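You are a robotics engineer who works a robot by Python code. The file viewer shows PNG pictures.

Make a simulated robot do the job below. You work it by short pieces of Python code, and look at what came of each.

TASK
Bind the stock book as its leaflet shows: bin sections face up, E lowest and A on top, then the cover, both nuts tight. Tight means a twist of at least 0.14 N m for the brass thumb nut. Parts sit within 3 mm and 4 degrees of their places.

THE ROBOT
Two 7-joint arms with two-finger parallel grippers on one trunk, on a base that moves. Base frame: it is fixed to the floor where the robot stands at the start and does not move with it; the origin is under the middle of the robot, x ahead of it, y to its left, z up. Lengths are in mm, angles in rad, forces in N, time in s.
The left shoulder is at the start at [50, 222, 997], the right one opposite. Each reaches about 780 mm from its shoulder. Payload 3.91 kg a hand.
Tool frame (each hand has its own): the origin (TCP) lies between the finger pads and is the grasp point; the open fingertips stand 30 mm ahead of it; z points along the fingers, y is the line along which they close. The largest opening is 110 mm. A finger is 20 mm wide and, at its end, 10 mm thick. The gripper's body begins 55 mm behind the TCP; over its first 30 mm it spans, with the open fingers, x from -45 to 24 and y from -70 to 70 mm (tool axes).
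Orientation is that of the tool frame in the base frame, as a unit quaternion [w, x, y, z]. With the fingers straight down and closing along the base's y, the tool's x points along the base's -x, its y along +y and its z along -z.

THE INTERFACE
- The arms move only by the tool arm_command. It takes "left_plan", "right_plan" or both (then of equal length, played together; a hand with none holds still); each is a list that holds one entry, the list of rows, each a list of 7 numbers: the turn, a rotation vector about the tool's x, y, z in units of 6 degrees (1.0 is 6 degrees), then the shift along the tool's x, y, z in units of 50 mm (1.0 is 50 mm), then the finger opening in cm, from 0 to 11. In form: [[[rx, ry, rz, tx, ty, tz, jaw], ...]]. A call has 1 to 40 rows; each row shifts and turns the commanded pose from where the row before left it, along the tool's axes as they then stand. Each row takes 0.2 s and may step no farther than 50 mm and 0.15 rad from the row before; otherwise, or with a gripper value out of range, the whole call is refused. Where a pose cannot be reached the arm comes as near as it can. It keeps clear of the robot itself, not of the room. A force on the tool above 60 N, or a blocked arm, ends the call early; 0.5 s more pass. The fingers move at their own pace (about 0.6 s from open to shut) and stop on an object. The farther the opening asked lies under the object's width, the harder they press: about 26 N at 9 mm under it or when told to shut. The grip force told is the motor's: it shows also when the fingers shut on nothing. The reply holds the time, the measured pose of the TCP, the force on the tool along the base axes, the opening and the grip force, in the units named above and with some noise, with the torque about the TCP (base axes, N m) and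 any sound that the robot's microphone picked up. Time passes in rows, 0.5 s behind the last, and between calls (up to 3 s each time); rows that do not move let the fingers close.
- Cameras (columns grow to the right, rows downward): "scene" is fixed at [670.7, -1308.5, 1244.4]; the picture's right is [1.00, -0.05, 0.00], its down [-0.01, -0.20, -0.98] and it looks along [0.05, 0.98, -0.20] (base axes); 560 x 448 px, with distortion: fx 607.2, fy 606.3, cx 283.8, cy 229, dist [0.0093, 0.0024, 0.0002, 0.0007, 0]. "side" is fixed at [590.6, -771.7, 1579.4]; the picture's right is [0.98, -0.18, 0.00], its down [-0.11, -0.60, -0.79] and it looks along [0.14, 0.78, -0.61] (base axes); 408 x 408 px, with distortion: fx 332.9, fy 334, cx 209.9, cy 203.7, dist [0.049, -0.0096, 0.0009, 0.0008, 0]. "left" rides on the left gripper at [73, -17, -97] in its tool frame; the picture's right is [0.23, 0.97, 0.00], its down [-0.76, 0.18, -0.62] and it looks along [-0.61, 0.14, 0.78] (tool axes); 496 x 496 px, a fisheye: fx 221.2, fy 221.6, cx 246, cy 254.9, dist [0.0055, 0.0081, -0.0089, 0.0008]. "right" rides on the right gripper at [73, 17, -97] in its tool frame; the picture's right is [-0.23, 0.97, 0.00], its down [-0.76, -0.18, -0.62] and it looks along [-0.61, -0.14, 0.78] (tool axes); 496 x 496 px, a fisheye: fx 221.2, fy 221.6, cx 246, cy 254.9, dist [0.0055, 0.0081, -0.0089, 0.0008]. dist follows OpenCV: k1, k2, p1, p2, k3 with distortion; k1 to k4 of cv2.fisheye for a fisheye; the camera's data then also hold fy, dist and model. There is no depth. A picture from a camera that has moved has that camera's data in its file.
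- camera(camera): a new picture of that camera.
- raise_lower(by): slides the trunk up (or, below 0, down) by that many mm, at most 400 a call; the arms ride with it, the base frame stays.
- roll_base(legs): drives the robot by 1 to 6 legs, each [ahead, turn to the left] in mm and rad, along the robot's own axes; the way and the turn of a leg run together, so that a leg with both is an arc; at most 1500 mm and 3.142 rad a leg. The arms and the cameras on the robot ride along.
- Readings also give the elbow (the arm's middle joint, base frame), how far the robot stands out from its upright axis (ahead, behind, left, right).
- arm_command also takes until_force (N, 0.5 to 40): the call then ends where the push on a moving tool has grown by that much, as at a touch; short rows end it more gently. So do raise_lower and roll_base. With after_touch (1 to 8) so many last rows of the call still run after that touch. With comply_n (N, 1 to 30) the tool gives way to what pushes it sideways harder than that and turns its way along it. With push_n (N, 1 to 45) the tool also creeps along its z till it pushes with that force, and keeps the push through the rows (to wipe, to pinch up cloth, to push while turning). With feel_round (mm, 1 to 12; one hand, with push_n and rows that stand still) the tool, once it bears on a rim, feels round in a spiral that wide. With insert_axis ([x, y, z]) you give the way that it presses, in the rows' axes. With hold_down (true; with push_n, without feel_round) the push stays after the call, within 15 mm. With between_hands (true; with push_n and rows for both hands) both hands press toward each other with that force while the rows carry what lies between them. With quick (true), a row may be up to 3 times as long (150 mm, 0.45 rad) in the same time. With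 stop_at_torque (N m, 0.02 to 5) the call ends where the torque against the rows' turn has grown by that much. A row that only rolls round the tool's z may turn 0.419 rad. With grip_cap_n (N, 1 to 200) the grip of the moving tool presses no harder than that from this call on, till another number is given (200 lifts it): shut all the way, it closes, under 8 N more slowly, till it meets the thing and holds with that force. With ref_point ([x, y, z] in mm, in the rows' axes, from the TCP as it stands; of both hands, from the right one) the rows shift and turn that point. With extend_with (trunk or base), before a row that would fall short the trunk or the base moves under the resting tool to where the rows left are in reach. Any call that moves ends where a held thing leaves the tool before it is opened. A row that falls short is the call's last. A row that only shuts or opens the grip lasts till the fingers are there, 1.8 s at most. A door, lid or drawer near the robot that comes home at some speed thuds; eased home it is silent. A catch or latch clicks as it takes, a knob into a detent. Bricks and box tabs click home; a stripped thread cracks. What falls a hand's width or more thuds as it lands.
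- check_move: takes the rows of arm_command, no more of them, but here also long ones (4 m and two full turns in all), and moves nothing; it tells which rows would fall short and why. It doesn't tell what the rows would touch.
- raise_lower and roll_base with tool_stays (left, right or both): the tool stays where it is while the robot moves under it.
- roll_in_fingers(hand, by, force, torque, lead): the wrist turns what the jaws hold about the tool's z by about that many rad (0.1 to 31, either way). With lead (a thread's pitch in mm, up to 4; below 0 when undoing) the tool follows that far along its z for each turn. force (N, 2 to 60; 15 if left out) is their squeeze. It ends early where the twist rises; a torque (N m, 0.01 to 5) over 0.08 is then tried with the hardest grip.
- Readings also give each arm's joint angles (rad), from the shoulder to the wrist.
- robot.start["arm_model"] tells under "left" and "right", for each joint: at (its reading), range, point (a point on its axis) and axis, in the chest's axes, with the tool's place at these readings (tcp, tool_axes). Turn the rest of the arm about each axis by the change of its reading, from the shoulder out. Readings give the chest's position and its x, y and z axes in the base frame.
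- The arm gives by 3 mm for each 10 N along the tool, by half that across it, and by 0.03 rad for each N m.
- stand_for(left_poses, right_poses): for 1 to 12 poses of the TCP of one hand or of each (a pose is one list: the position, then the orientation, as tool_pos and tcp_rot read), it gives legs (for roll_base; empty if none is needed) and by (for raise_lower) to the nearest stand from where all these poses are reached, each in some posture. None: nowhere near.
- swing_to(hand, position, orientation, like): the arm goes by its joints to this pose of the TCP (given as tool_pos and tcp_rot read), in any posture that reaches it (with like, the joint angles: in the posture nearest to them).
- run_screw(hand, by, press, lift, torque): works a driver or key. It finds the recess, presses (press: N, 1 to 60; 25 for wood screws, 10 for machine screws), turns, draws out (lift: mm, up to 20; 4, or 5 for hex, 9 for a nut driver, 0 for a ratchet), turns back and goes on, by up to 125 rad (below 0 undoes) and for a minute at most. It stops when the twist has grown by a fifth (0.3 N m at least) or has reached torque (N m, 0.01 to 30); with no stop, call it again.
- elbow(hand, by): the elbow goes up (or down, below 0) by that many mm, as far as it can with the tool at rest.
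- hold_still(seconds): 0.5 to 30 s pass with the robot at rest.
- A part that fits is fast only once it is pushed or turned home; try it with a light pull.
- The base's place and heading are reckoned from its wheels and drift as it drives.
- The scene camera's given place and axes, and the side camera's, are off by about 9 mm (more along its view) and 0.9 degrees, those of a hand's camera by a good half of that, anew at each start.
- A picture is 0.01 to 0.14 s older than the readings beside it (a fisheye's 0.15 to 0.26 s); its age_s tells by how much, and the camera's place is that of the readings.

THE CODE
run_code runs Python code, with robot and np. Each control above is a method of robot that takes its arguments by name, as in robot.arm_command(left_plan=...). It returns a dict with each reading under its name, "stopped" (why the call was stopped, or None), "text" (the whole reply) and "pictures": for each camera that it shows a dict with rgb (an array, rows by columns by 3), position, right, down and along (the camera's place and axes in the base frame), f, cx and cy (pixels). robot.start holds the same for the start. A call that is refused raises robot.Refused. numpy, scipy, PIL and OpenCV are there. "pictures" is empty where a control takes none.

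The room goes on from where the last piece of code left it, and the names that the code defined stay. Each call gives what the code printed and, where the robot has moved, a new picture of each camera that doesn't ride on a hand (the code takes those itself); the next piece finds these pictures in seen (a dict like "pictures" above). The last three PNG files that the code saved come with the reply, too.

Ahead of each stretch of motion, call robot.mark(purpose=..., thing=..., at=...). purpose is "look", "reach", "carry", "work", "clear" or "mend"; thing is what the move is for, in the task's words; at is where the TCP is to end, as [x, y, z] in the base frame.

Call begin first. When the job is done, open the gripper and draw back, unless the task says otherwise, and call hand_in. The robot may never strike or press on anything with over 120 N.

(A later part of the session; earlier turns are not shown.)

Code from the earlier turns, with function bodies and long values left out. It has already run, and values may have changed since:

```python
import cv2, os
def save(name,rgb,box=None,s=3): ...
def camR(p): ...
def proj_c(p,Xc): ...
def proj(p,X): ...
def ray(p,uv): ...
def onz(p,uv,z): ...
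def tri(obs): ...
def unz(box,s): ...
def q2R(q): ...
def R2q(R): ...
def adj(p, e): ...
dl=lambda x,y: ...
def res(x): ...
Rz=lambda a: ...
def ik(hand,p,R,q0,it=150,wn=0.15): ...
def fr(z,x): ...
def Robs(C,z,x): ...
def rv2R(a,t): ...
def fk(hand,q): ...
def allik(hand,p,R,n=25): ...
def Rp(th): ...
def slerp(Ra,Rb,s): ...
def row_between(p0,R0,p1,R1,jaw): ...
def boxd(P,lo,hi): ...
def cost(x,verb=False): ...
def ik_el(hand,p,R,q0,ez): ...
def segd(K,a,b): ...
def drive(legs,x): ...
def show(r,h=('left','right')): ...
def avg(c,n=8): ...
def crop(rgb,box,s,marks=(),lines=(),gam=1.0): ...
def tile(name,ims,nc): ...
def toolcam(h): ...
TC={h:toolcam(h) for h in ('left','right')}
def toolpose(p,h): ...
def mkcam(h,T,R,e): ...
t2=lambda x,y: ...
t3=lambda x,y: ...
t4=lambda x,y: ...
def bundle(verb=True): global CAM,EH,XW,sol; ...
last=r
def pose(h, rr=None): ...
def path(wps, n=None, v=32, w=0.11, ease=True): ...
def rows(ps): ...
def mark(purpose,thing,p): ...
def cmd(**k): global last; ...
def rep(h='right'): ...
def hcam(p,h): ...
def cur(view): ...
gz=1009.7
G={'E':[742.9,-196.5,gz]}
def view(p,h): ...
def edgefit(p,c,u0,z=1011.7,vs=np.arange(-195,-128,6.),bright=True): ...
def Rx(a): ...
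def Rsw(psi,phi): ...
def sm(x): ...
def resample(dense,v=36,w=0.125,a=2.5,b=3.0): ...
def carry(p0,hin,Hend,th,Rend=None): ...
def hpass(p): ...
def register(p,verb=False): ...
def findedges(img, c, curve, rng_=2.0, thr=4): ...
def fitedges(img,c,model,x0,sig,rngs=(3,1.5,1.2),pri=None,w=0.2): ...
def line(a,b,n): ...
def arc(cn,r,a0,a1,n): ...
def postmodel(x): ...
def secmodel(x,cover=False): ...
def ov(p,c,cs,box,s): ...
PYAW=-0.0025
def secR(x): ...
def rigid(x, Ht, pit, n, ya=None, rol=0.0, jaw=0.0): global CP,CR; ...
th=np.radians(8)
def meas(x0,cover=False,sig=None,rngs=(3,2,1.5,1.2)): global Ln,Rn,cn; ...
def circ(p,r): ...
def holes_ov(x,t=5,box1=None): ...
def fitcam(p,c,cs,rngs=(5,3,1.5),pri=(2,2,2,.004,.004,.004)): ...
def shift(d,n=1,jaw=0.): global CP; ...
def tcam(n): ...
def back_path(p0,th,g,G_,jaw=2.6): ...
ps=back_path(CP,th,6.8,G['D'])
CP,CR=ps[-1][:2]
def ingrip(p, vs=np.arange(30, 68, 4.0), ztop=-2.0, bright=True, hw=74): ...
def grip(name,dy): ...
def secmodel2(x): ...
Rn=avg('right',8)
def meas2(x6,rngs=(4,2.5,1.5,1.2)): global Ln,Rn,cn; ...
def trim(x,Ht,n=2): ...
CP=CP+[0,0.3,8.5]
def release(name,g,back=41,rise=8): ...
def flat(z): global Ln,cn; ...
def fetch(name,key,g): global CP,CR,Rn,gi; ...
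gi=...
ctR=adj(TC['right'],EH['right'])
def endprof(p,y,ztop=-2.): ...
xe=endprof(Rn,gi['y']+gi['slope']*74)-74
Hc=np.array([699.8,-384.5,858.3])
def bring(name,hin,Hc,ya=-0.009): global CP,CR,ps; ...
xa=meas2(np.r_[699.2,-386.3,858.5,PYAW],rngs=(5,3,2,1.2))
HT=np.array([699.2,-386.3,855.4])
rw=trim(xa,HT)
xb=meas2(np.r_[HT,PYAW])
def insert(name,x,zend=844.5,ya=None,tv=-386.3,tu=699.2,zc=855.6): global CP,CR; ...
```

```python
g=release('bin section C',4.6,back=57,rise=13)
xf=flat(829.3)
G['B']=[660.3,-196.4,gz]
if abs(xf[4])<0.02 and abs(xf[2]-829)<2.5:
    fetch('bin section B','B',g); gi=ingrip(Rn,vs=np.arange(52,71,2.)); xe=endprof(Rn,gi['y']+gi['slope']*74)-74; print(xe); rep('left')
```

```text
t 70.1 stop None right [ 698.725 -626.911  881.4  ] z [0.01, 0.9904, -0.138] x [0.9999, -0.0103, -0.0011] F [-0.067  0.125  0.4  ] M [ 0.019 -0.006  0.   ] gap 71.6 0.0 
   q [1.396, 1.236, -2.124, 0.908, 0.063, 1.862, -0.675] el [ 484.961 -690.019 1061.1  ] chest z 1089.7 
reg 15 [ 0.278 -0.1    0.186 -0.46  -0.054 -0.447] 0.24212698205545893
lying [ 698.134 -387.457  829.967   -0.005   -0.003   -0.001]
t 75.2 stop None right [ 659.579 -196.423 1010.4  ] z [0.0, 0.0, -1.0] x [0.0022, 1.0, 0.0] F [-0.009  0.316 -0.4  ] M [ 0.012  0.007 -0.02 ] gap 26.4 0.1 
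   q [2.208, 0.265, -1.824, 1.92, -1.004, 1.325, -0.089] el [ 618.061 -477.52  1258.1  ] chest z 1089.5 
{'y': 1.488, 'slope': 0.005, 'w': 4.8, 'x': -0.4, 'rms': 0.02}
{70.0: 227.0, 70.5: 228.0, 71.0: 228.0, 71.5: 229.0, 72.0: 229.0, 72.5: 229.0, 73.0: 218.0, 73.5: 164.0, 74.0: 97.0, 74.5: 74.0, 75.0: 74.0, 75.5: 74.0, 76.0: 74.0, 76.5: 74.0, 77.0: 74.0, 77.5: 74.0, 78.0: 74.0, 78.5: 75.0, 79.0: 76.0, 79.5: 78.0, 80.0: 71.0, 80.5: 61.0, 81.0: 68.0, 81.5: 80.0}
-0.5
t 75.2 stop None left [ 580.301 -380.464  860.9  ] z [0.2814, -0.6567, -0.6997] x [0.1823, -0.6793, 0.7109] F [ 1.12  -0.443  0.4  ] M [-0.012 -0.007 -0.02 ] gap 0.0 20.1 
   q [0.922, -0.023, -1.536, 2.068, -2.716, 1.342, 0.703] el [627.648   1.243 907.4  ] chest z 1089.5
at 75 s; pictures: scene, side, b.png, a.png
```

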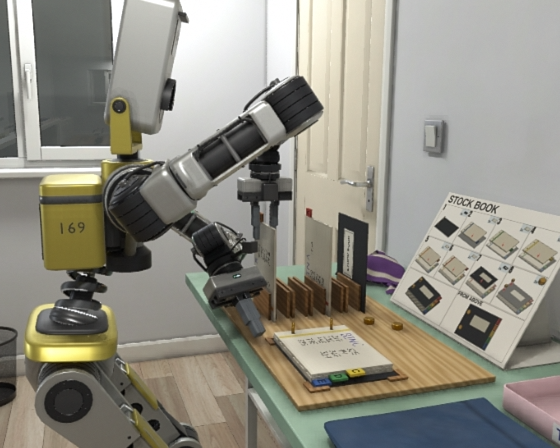

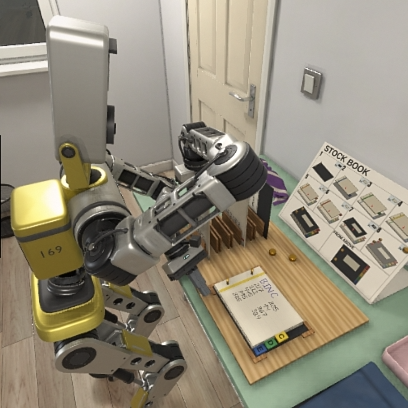

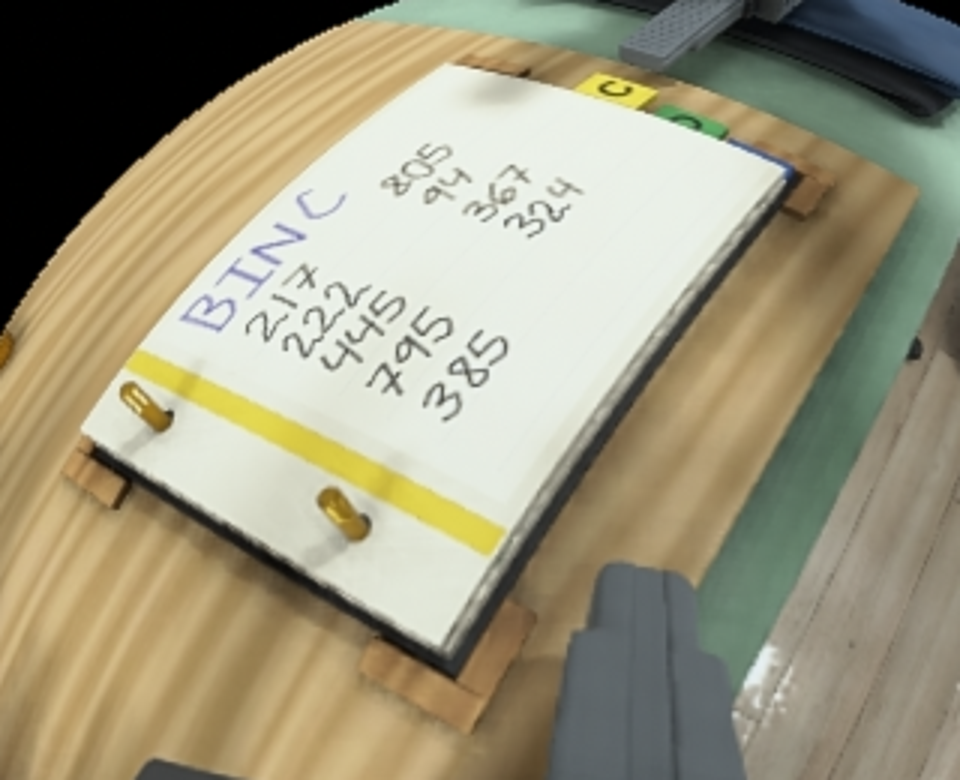

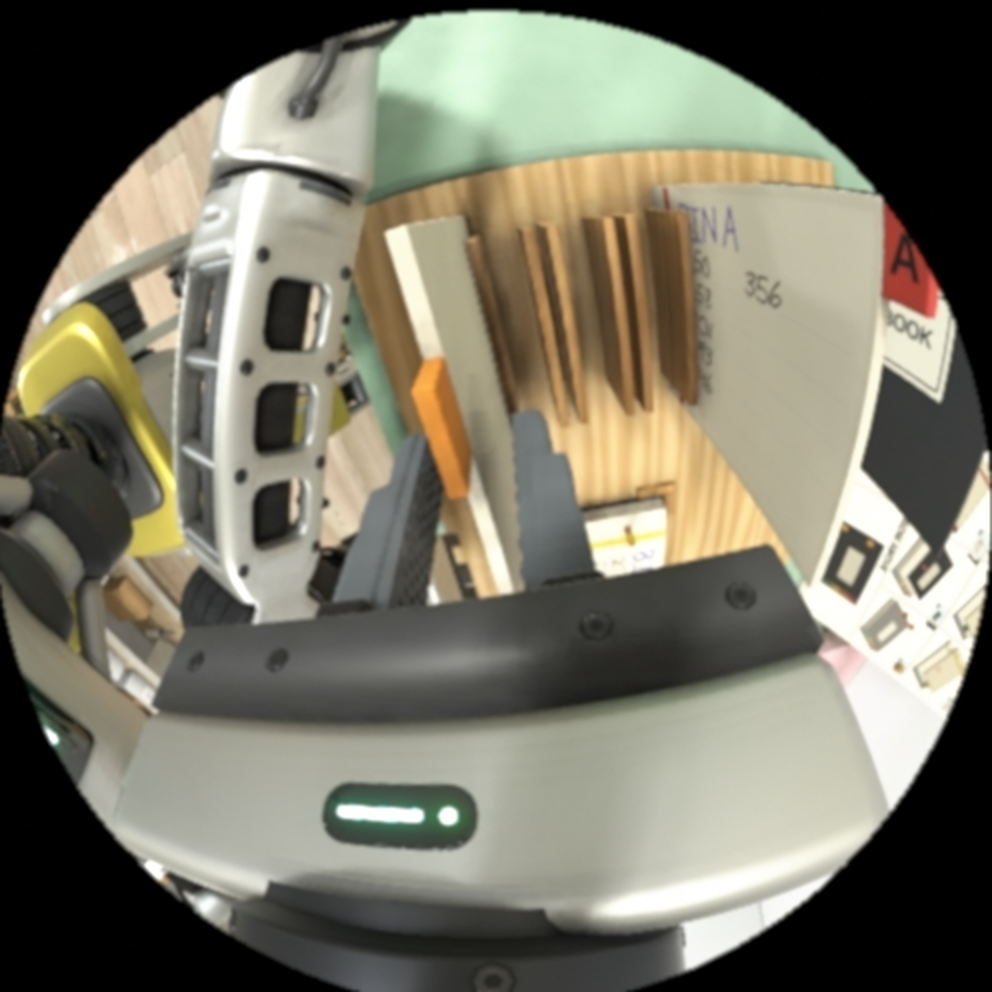

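```python
pl_,Rl_=pose('left'); LP=pl_+np.array([(x,y,z) for x in (-24,24) for y in (-58,0,58) for z in (-55,-110)]+[(0,-15,30),(95,-35,-95),(75,-35,-95)],float)@Rl_.T
Hc=np.array([700.3,-385.0,857.0])
tp=carry(CP+[1.2,0,0],[xe,0,183.5],Hc,th)
print(min(boxd((LP-p)@R,(-75,-3,-2),(75,3,199)).min() for p,R,j in tp))
grip('bin section B',1.2)
assert 3.5<last['right_finger_gap']<5.5
bring('bin section B',[xe,0,183.5],Hc)
xa=meas2(np.r_[699.2,-386.3,857.5,PYAW],rngs=(5,3,2,1.2))
```

```text
27.012449995262497
t 76.1 stop None right [ 660.233 -194.949 1010.1  ] z [0.0004, 0.0028, -1.0] x [0.0022, 1.0, 0.0028] F [ 0.116  0.383 -0.2  ] M [ 0.023  0.077 -0.01 ] gap 4.4 25.9 
   q [2.206, 0.267, -1.824, 1.916, -1.002, 1.326, -0.093] el [ 618.061 -477.52  1258.1  ] chest z 1089.5 
27 every row is in reach
t 82.0 stop None right [ 699.039 -568.091  883.1  ] z [0.0118, 0.9907, -0.1359] x [0.9999, -0.0114, 0.0035] F [ 1.322  0.228 -2.2  ] M [-0.134  0.04  -0.01 ] gap 4.4 26.1 
   q [1.37, 1.33, -1.981, 1.23, -0.024, 1.618, -0.602] el [ 459.517 -697.484 1067.1  ] chest z 1090.9 
reg 15 [ 0.112 -0.11   0.334 -0.293  0.161 -0.312] 0.2205853064394877
[ 699.532 -386.241  857.531    0.002    0.139   -0.003] [ 3.674 14.954 74.785  9.063 17.013 73.706 74.968] [(-0.03, 0.13), (0.1, 0.07), (0.03, 0.21), (-0.02, 0.07), (0.0, 0.08), (0.0, 0.11), (-0.05, 0.11), (-0.01, 0.15)]
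at 82 s; pictures: scene, side, a.png
```

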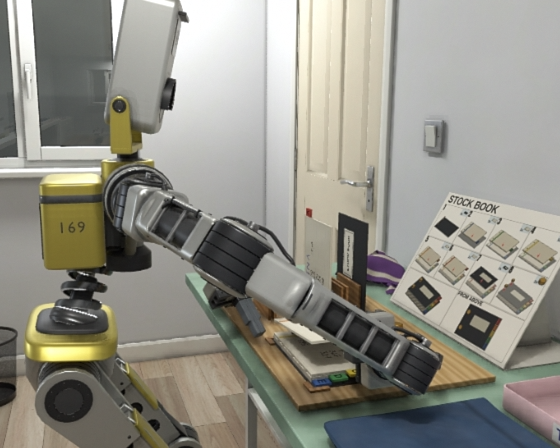

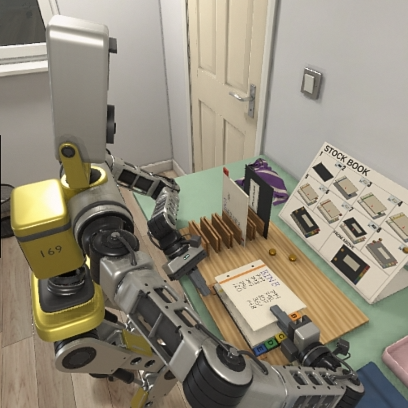

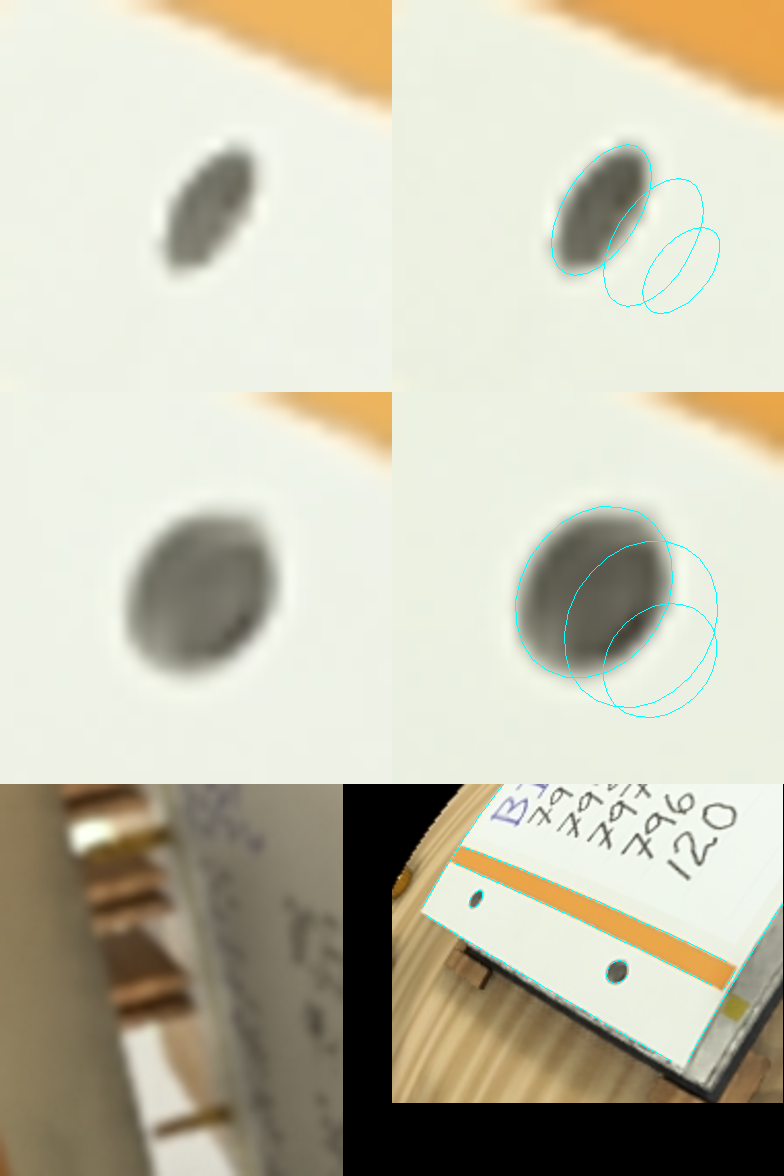

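```python
insert('bin section B',xa,zend=844.0,ya=xa[3],tv=-386.55,tu=699.35)
xc=meas2(np.r_[HT[:2],854 if last['stopped'] else 845,PYAW],rngs=(5,3,2,1.2))
```

```text
t 83.9 stop None right [ 698.694 -568.196  869.9  ] z [0.0115, 0.9903, -0.1383] x [0.9999, -0.0116, 0.0004] F [-0.596 -1.282 -0.5  ] M [-0.102  0.041  0.09 ] gap 4.4 25.7 
   q [1.398, 1.299, -2.075, 1.203, 0.016, 1.623, -0.658] el [ 468.285 -695.431 1063.3  ] chest z 1090.1 
reg 16 [ 0.222  0.165  0.123 -0.753  0.028 -0.824] 0.9160932056142647
[ 696.831 -385.228  851.486   -0.009    0.139    0.022] [ 3.678 15.138 74.833  8.61  16.27  73.781 73.747] [(0.05, 0.11), (-0.23, 0.3), (-0.03, 0.35), (0.02, 0.3), (-0.0, 0.34), (0.01, 0.13), (0.01, 0.11), (-0.03, 0.14)]
at 84 s; pictures: scene, side, a.png
```

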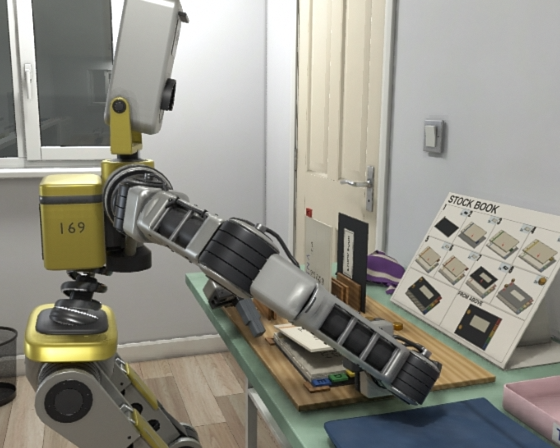

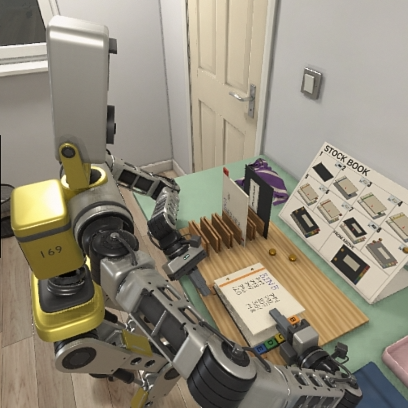

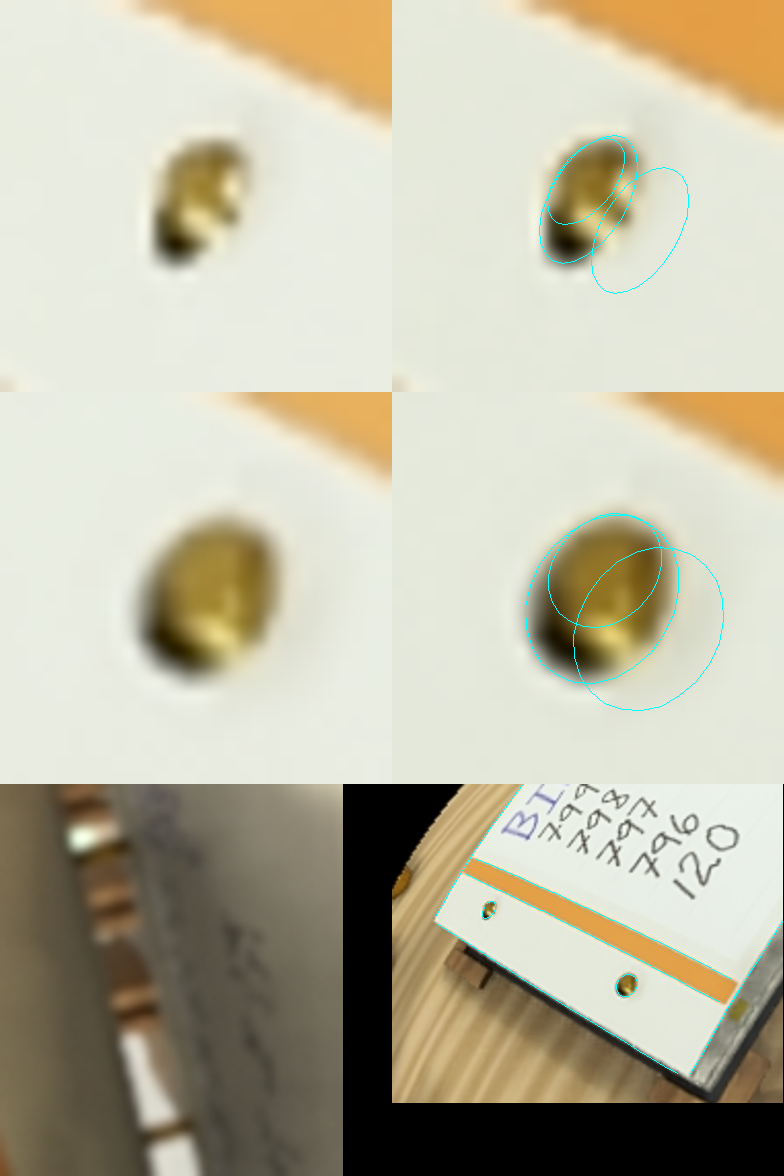

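```python
g=release('bin section B',3.8)
xf=flat(834.5)
G['A']=[786.3,-196.4,gz]
if abs(xf[4])<0.02 and abs(xf[2]-834.5)<2.5:
    fetch('bin section A','A',g); gi=ingrip(Rn,vs=np.arange(14,36,2.))
    yy=gi['y']; crop(Rn['rgb'],(150,60,310,310),4,proj(ctR,[(74,yy,-2),(74,yy,198),(74,yy+2.5,100),(74,yy+2.5,30),(73,yy,-17),(47,yy,-17)])).save('c.png')
```

```text
t 87.1 stop None right [ 698.122 -610.224  877.9  ] z [0.0102, 0.9903, -0.1384] x [0.9999, -0.0101, 0.0017] F [-0.748 -0.401 -0.2  ] M [-0.018 -0.026  0.01 ] gap 53.8 0.0 
   q [1.37, 1.271, -2.053, 1.012, 0.021, 1.784, -0.654] el [ 475.44 -690.07 1060.7 ] chest z 1090.2 
reg 15 [ 0.3   -0.019  0.153 -0.211  0.046 -0.324] 0.1722950267600729
lying [ 698.19  -387.343  834.869   -0.005   -0.003   -0.   ]
t 92.2 stop None right [ 783.551 -196.143 1010.3  ] z [-0.0008, 0.0044, -1.0] x [-0.0034, 1.0, 0.0044] F [-0.928  0.385 -0.3  ] M [-0.019  0.006  0.02 ] gap 26.7 0.0 
   q [2.039, 0.18, -1.843, 1.424, -1.086, 1.473, -0.438] el [ 646.604 -450.1   1215.4  ] chest z 1090.2 
{'y': 2.658, 'slope': -0.16, 'w': 6.6, 'x': 6.1, 'rms': 1.313}
at 92 s; pictures: scene, side, b.png, a.png, c.png
```

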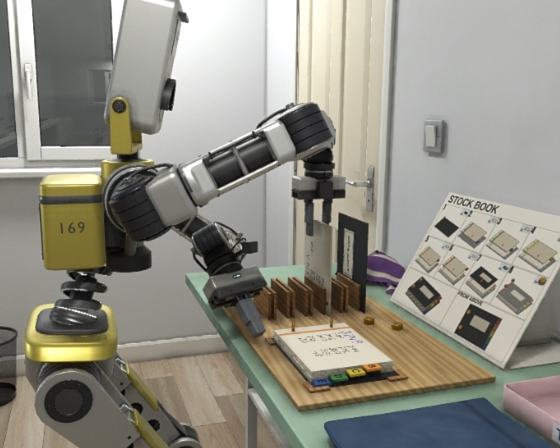

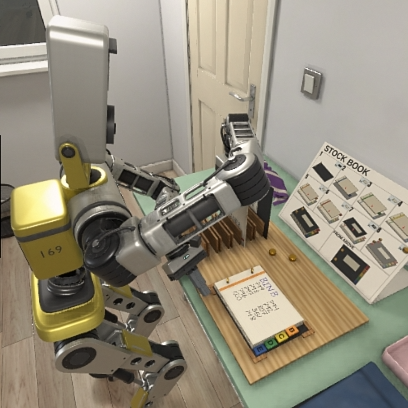

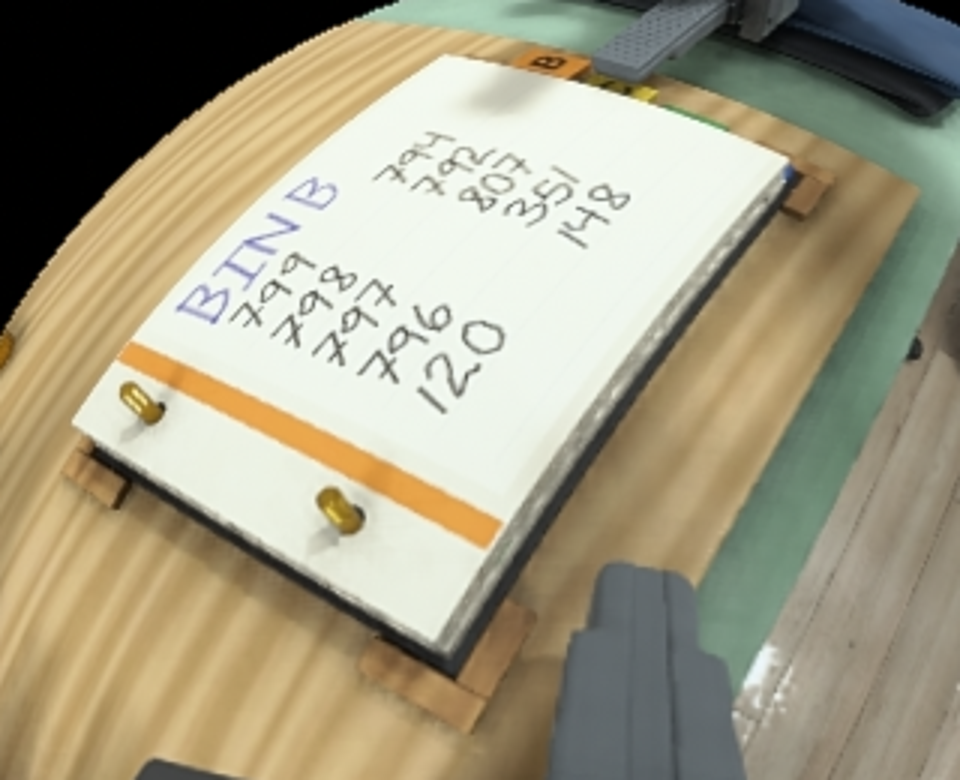

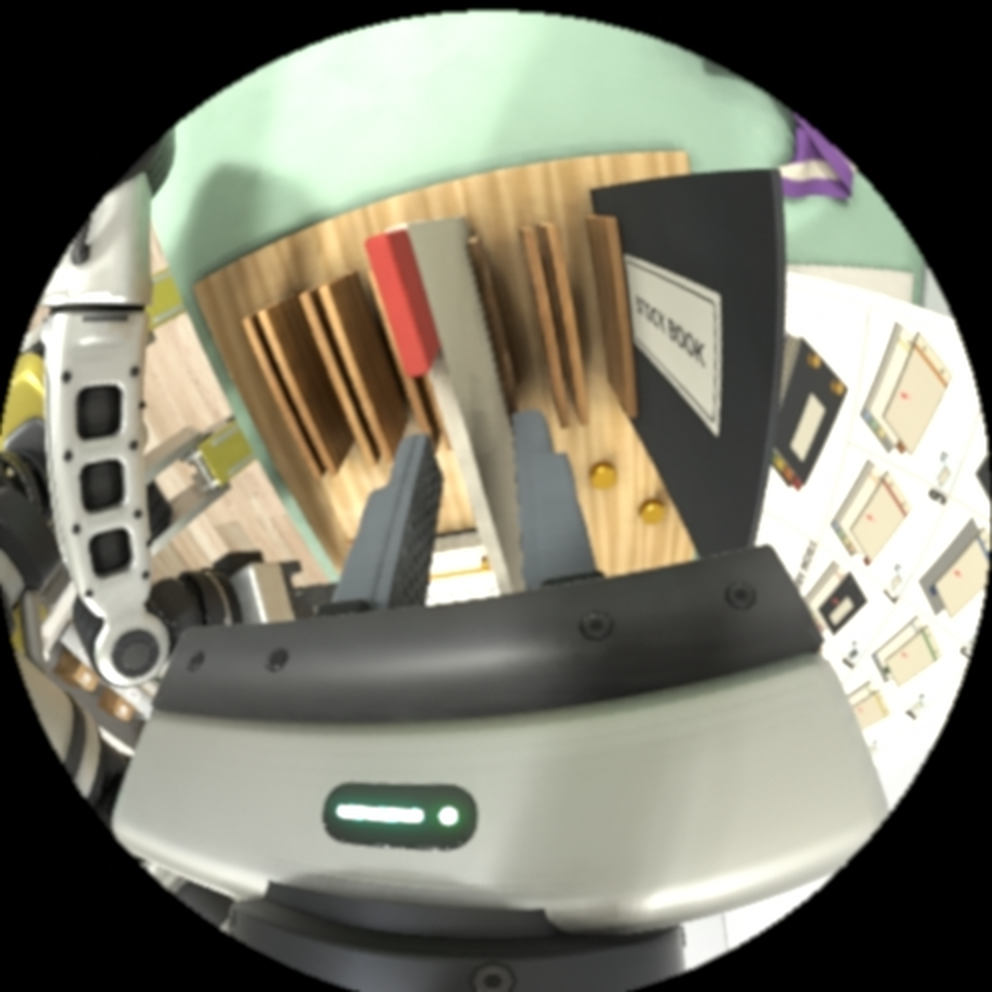

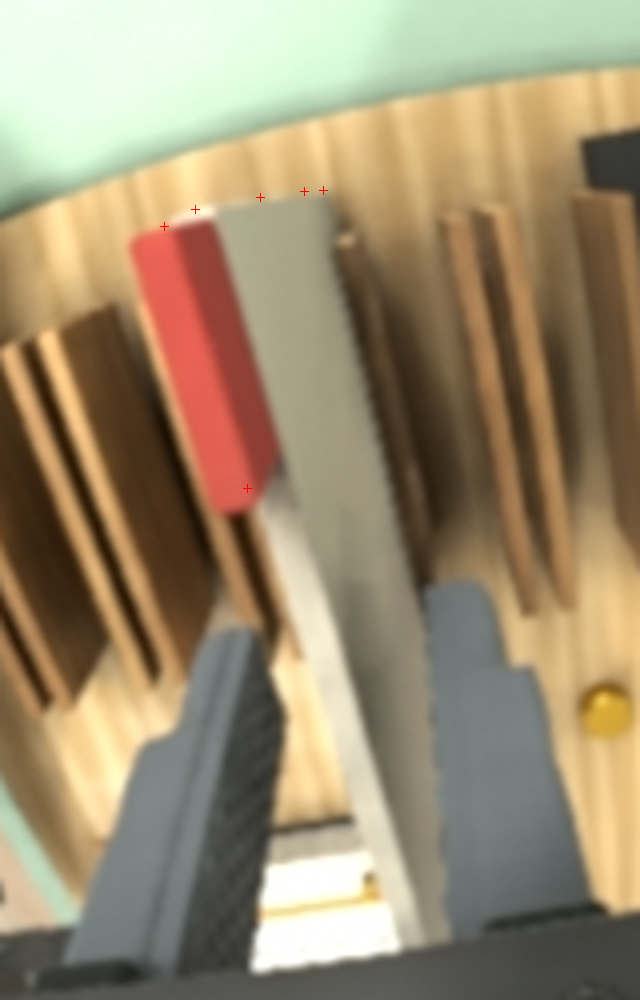

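```python
grip('bin section A',1.7)
assert 3.5<last['right_finger_gap']<5.5
bring('bin section A',[-0.3,0,183.5],[700.3,-385.0,857.0])
xa=meas2(np.r_[699.2,-386.3,857.5,PYAW],rngs=(5,3,2,1.2))
```

```text
t 93.1 stop None right [ 786.519 -197.039 1009.3  ] z [-0.0008, 0.0044, -1.0] x [-0.0022, 1.0, 0.0044] F [-0.509 -0.995  1.   ] M [-0.031 -0.033 -0.08 ] gap 4.4 26.4 
   q [2.037, 0.176, -1.843, 1.41, -1.086, 1.478, -0.445] el [ 647.65  -449.057 1218.   ] chest z 1090.2 
27 every row is in reach
t 98.7 stop None right [ 697.787 -566.355  883.   ] z [0.0057, 0.9902, -0.1397] x [1.0, -0.0058, -0.0003] F [ 0.854  1.1   -1.7  ] M [-0.114  0.003 -0.01 ] gap 4.4 26.5 
   q [1.279, 1.337, -1.861, 1.232, -0.059, 1.618, -0.578] el [ 459.985 -698.357 1059.5  ] chest z 1092.0 
reg 15 [ 0.206 -0.161  0.092 -0.468  0.148 -0.438] 0.1897999939668372
[ 699.787 -384.368  858.712    0.001    0.14     0.002] [ 3.726 15.009 74.862  9.086 16.956 73.699 74.87 ] [(-0.04, 0.1), (0.03, 0.09), (0.0, 0.11), (0.04, 0.3), (-0.0, 0.08), (-0.01, 0.12), (-0.01, 0.09), (-0.02, 0.07)]
at 99 s; pictures: scene, side, a.png
```

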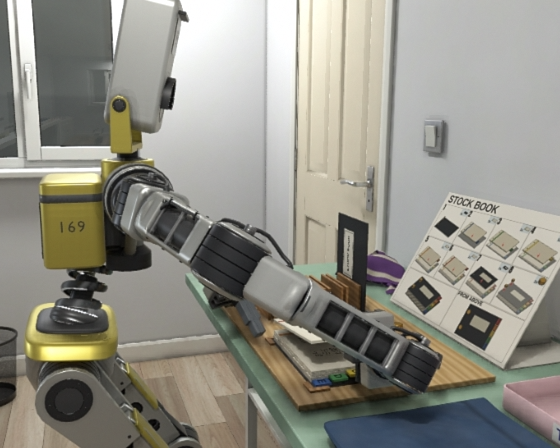

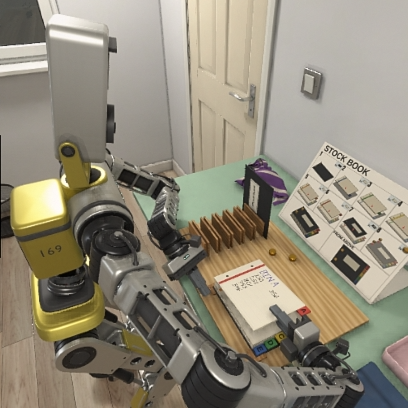

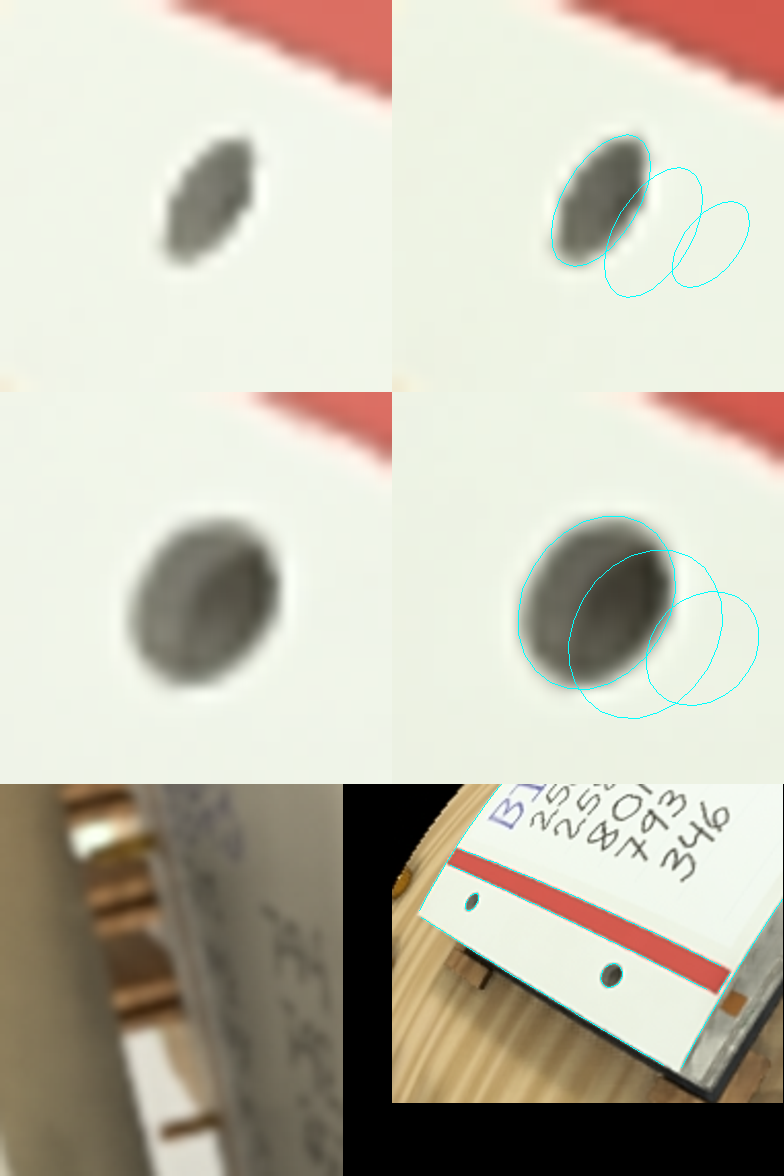

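```python
rw=rigid(xa,[699.3,-386.6,855.5],xa[4],2,ya=xa[3],rol=xa[5]); mark('carry','bin section A',CP); cmd(right_plan=[rw]); rep()
xb=meas2(np.r_[HT,PYAW])
```

```text
t 99.4 stop None right [ 697.533 -569.621  879.8  ] z [0.0057, 0.9902, -0.1397] x [1.0, -0.0058, -0.0003] F [ 0.441  0.076 -1.7  ] M [-0.095 -0.003 -0.02 ] gap 4.4 25.9 
   q [1.271, 1.33, -1.862, 1.218, -0.056, 1.628, -0.588] el [ 460.762 -697.86  1062.6  ] chest z 1092.0 
reg 16 [ 0.421 -0.204  0.056 -0.519  0.008 -0.542] 0.391955860973863
[ 698.738 -385.599  856.517   -0.002    0.141    0.003] [ 3.693 15.647 74.921  9.056 16.864 73.699 74.912] [(0.0, 0.11), (0.0, 0.1), (-0.25, 0.42), (0.06, 0.28), (0.0, 0.1), (0.0, 0.13), (-0.0, 0.09), (0.01, 0.1)]
at 99 s; pictures: scene, side, a.png
```

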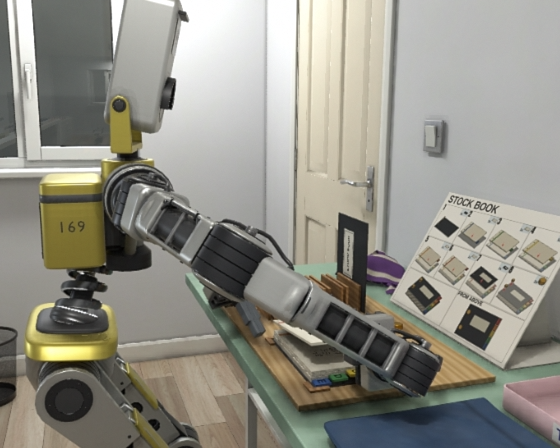

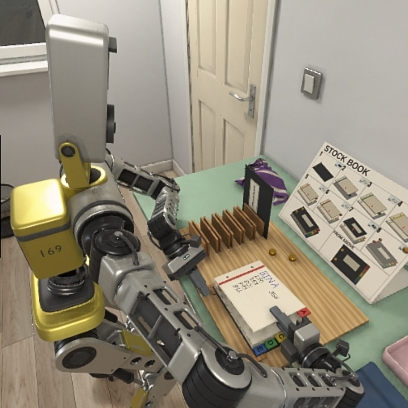

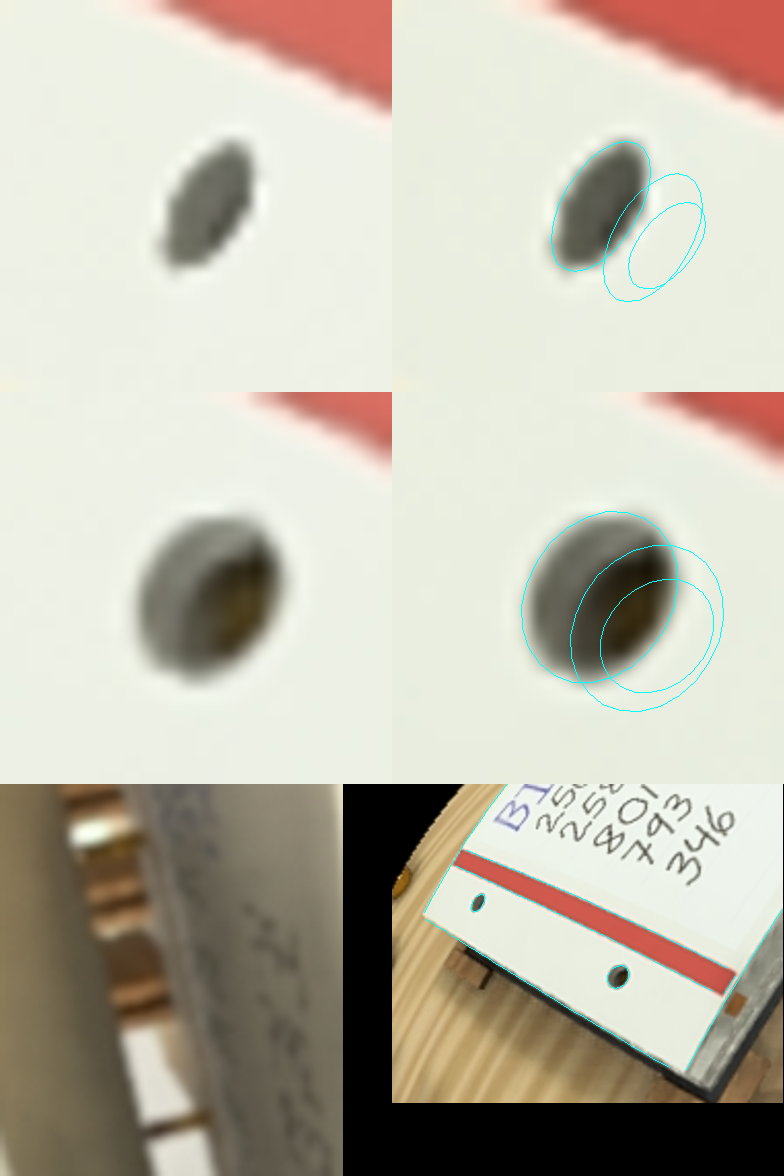

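```python
insert('bin section A',xb,zend=844.3,ya=xb[3],tv=-386.45,tu=699.25)
xc=meas2(np.r_[HT[:2],854 if last['stopped'] else 845.5,PYAW],rngs=(5,3,2,1.2))
```

```text
t 100.6 stop stopped in row 4 (right hand): the force on the tool changed by as much as was asked; the commanded pose now lies on the row's line, as far along as the tool got right [ 699.124 -568.848  880.1  ] z [0.0057, 0.9902, -0.1397] x [1.0, -0.0058, -0.0003] F [-0.085  0.757 -1.   ] M [-0.085 -0.006 -0.02 ] gap 4.4 25.9 
   q [1.265, 1.325, -1.862, 1.208, -0.054, 1.632, -0.593] el [ 459.236 -694.265 1055.5  ] chest z 1092.0 
reg 15 [ 0.295 -0.082  0.079 -0.283  0.091 -0.391] 0.236473787888383
[ 699.391 -387.137  853.542   -0.       0.138   -0.001] [ 3.713 14.957 74.855  9.094 16.929 73.728 74.977] [(0.01, 0.11), (-0.01, 0.12), (-0.01, 0.18), (0.01, 0.18), (0.0, 0.11), (-0.01, 0.09), (-0.0, 0.09), (-0.0, 0.11)]
at 101 s; pictures: scene, side, a.png
```

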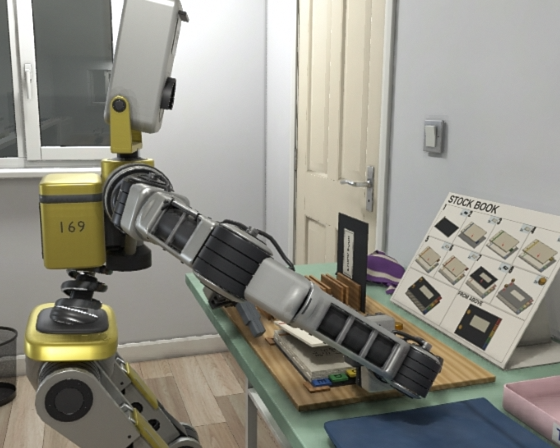

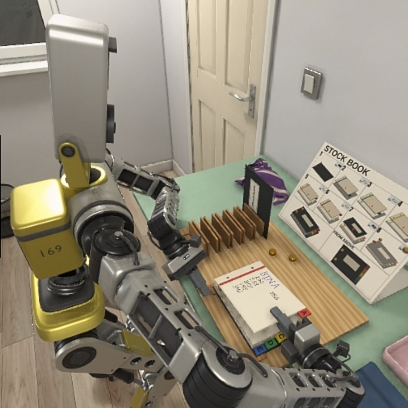

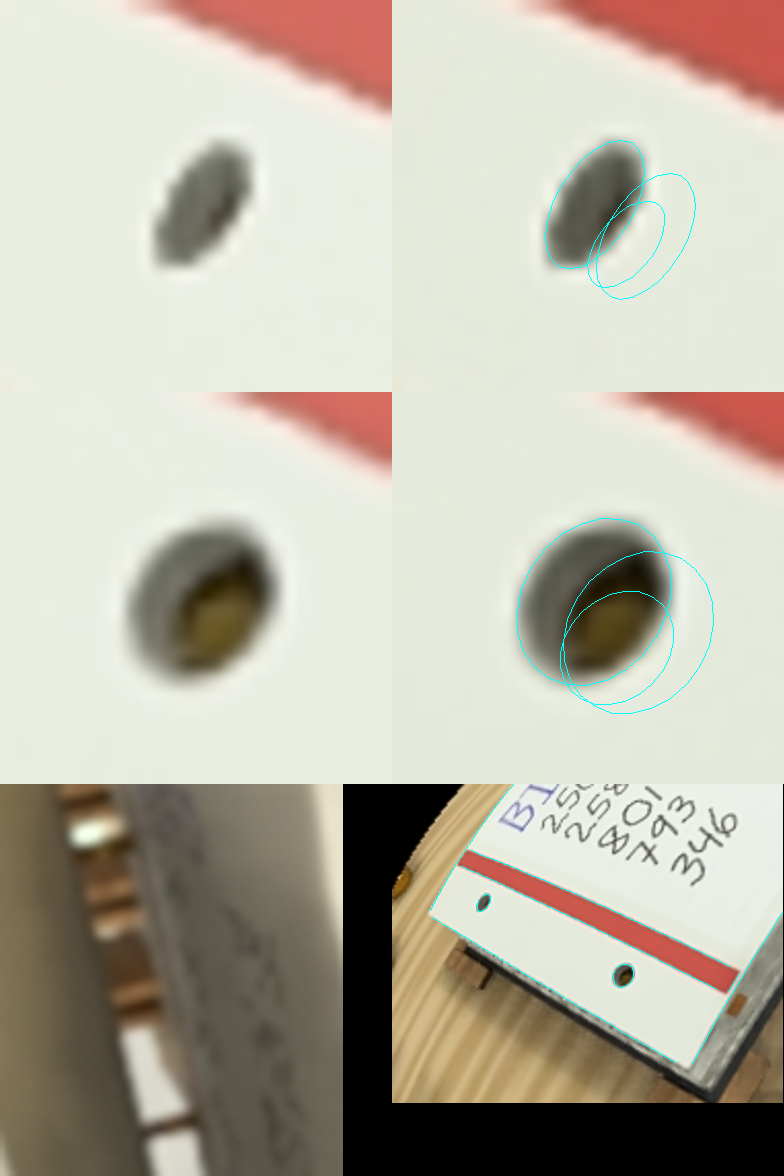

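```python
CP=CP+[0,0,-2.0]
rw=shift([-0.1,0.9,0],2)+shift([0,0,-2],2)+shift([0,-0.3,-7],4)
mark('carry','bin section A',CP); cmd(right_plan=[rw],until_force=3); rep()
xc=meas2(np.r_[HT[:2],852 if last['stopped'] else 845,PYAW],rngs=(5,3,2,1.2))
```

```text
t 102.5 stop None right [ 698.969 -570.054  870.4  ] z [0.0058, 0.9909, -0.1341] x [1.0, -0.0058, 0.0006] F [ 0.145  0.479 -0.4  ] M [-0.01   0.003 -0.01 ] gap 4.4 25.8 
   q [1.241, 1.309, -1.864, 1.189, -0.044, 1.637, -0.616] el [ 465.027 -696.536 1056.5  ] chest z 1092.0 
reg 15 [ 0.341 -0.077  0.05  -0.244  0.07  -0.433] 0.19619858614671667
[ 698.599 -386.964  846.772    0.001    0.133   -0.   ] [ 3.854 14.952 74.813  9.061 16.96  73.762 75.123] [(-0.03, 0.35), (-0.01, 0.31), (-0.03, 0.19), (0.01, 0.21), (0.02, 0.12), (0.01, 0.11), (0.01, 0.09), (-0.01, 0.13)]
at 103 s; pictures: scene, side, a.png
```

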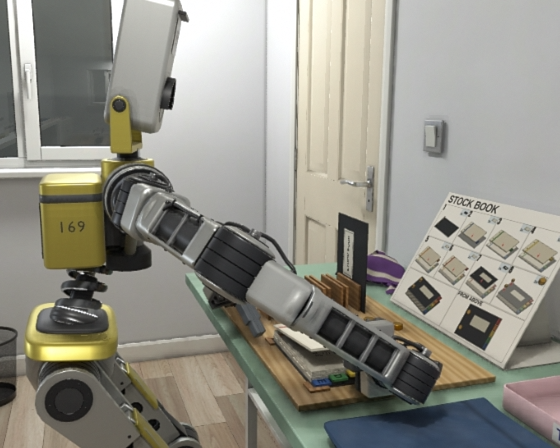

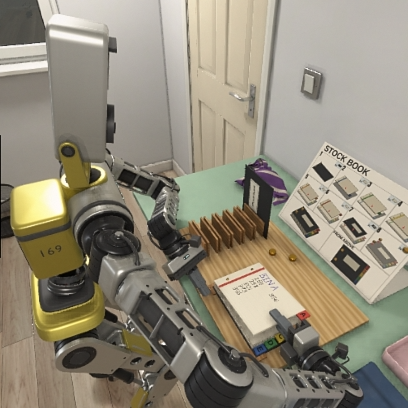

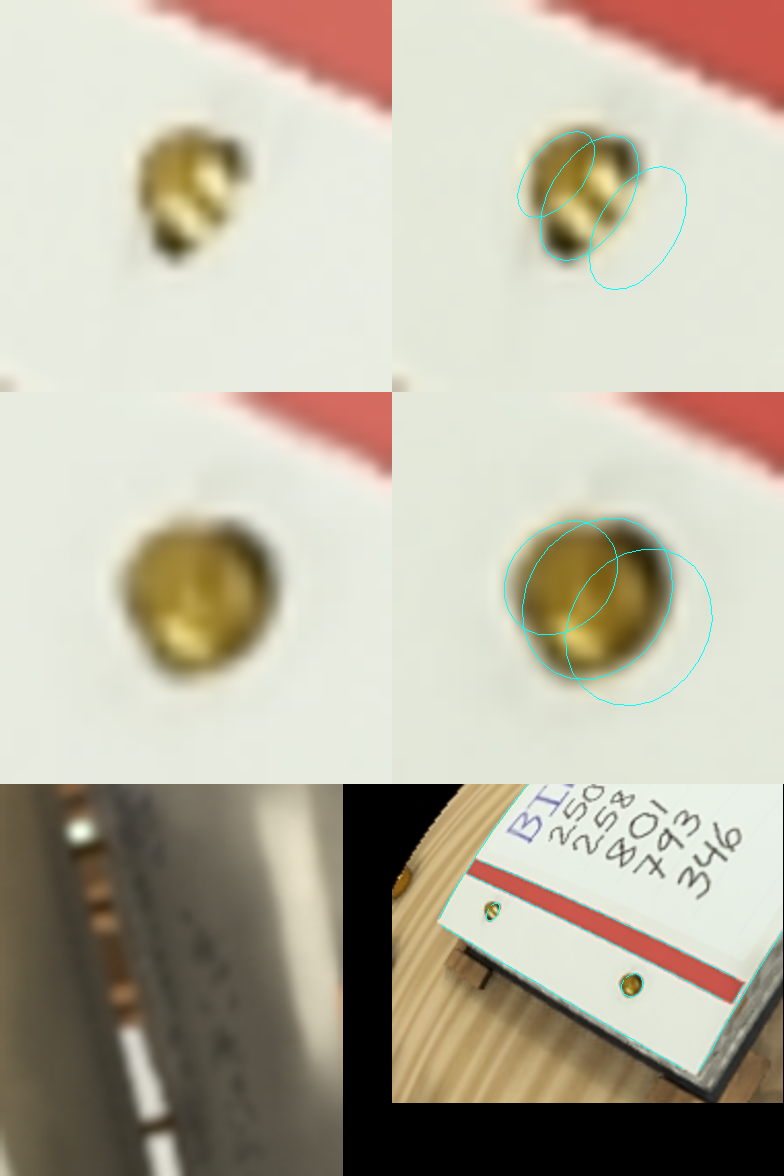

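```python
g=release('bin section A',3.2)
xf=flat(839.5)
G['K']=[871.3,-197.0,1012.6]
if abs(xf[4])<0.02 and abs(xf[2]-839.5)<2.5:
    fetch('cover','K',g); RK=Rn; VK=view(Rn,'right')
    crop(Rn['rgb'],(150,60,310,310),4,proj(ctR,[(77,1.5,-2),(77,-1.5,-2),(77,1.5,201),(77,1.5,100),(30,1.5,-2),(30,-1.5,-2),(-10,1.5,-2),(-10,-1.5,-2)]),gam=.7).save('c.png')
```

```text
t 105.0 stop None right [ 698.826 -612.735  878.3  ] z [0.0074, 0.9903, -0.1384] x [1.0, -0.0073, 0.0015] F [-0.535  0.997  0.5  ] M [-0.01   0.003 -0.02 ] gap 48.1 0.2 
   q [1.223, 1.269, -1.843, 0.977, -0.042, 1.805, -0.618] el [ 475.064 -691.314 1051.   ] chest z 1092.0 
reg 16 [ 0.485 -0.143 -0.012 -0.576 -0.172 -0.568] 0.43924104147252946
lying [ 698.929 -387.855  838.76    -0.004   -0.002    0.   ]
t 110.1 stop None right [ 871.163 -196.584 1015.5  ] z [0.0032, 0.0024, -1.0] x [-0.0006, 1.0, 0.0024] F [ 0.191 -0.058 -1.   ] M [ 0.002  0.041 -0.01 ] gap 26.9 0.0 
   q [1.944, -0.009, -1.881, 0.888, -1.087, 1.574, -0.752] el [ 661.652 -395.415 1190.9  ] chest z 1091.7
at 110 s; pictures: scene, side, b.png, a.png, c.png
```

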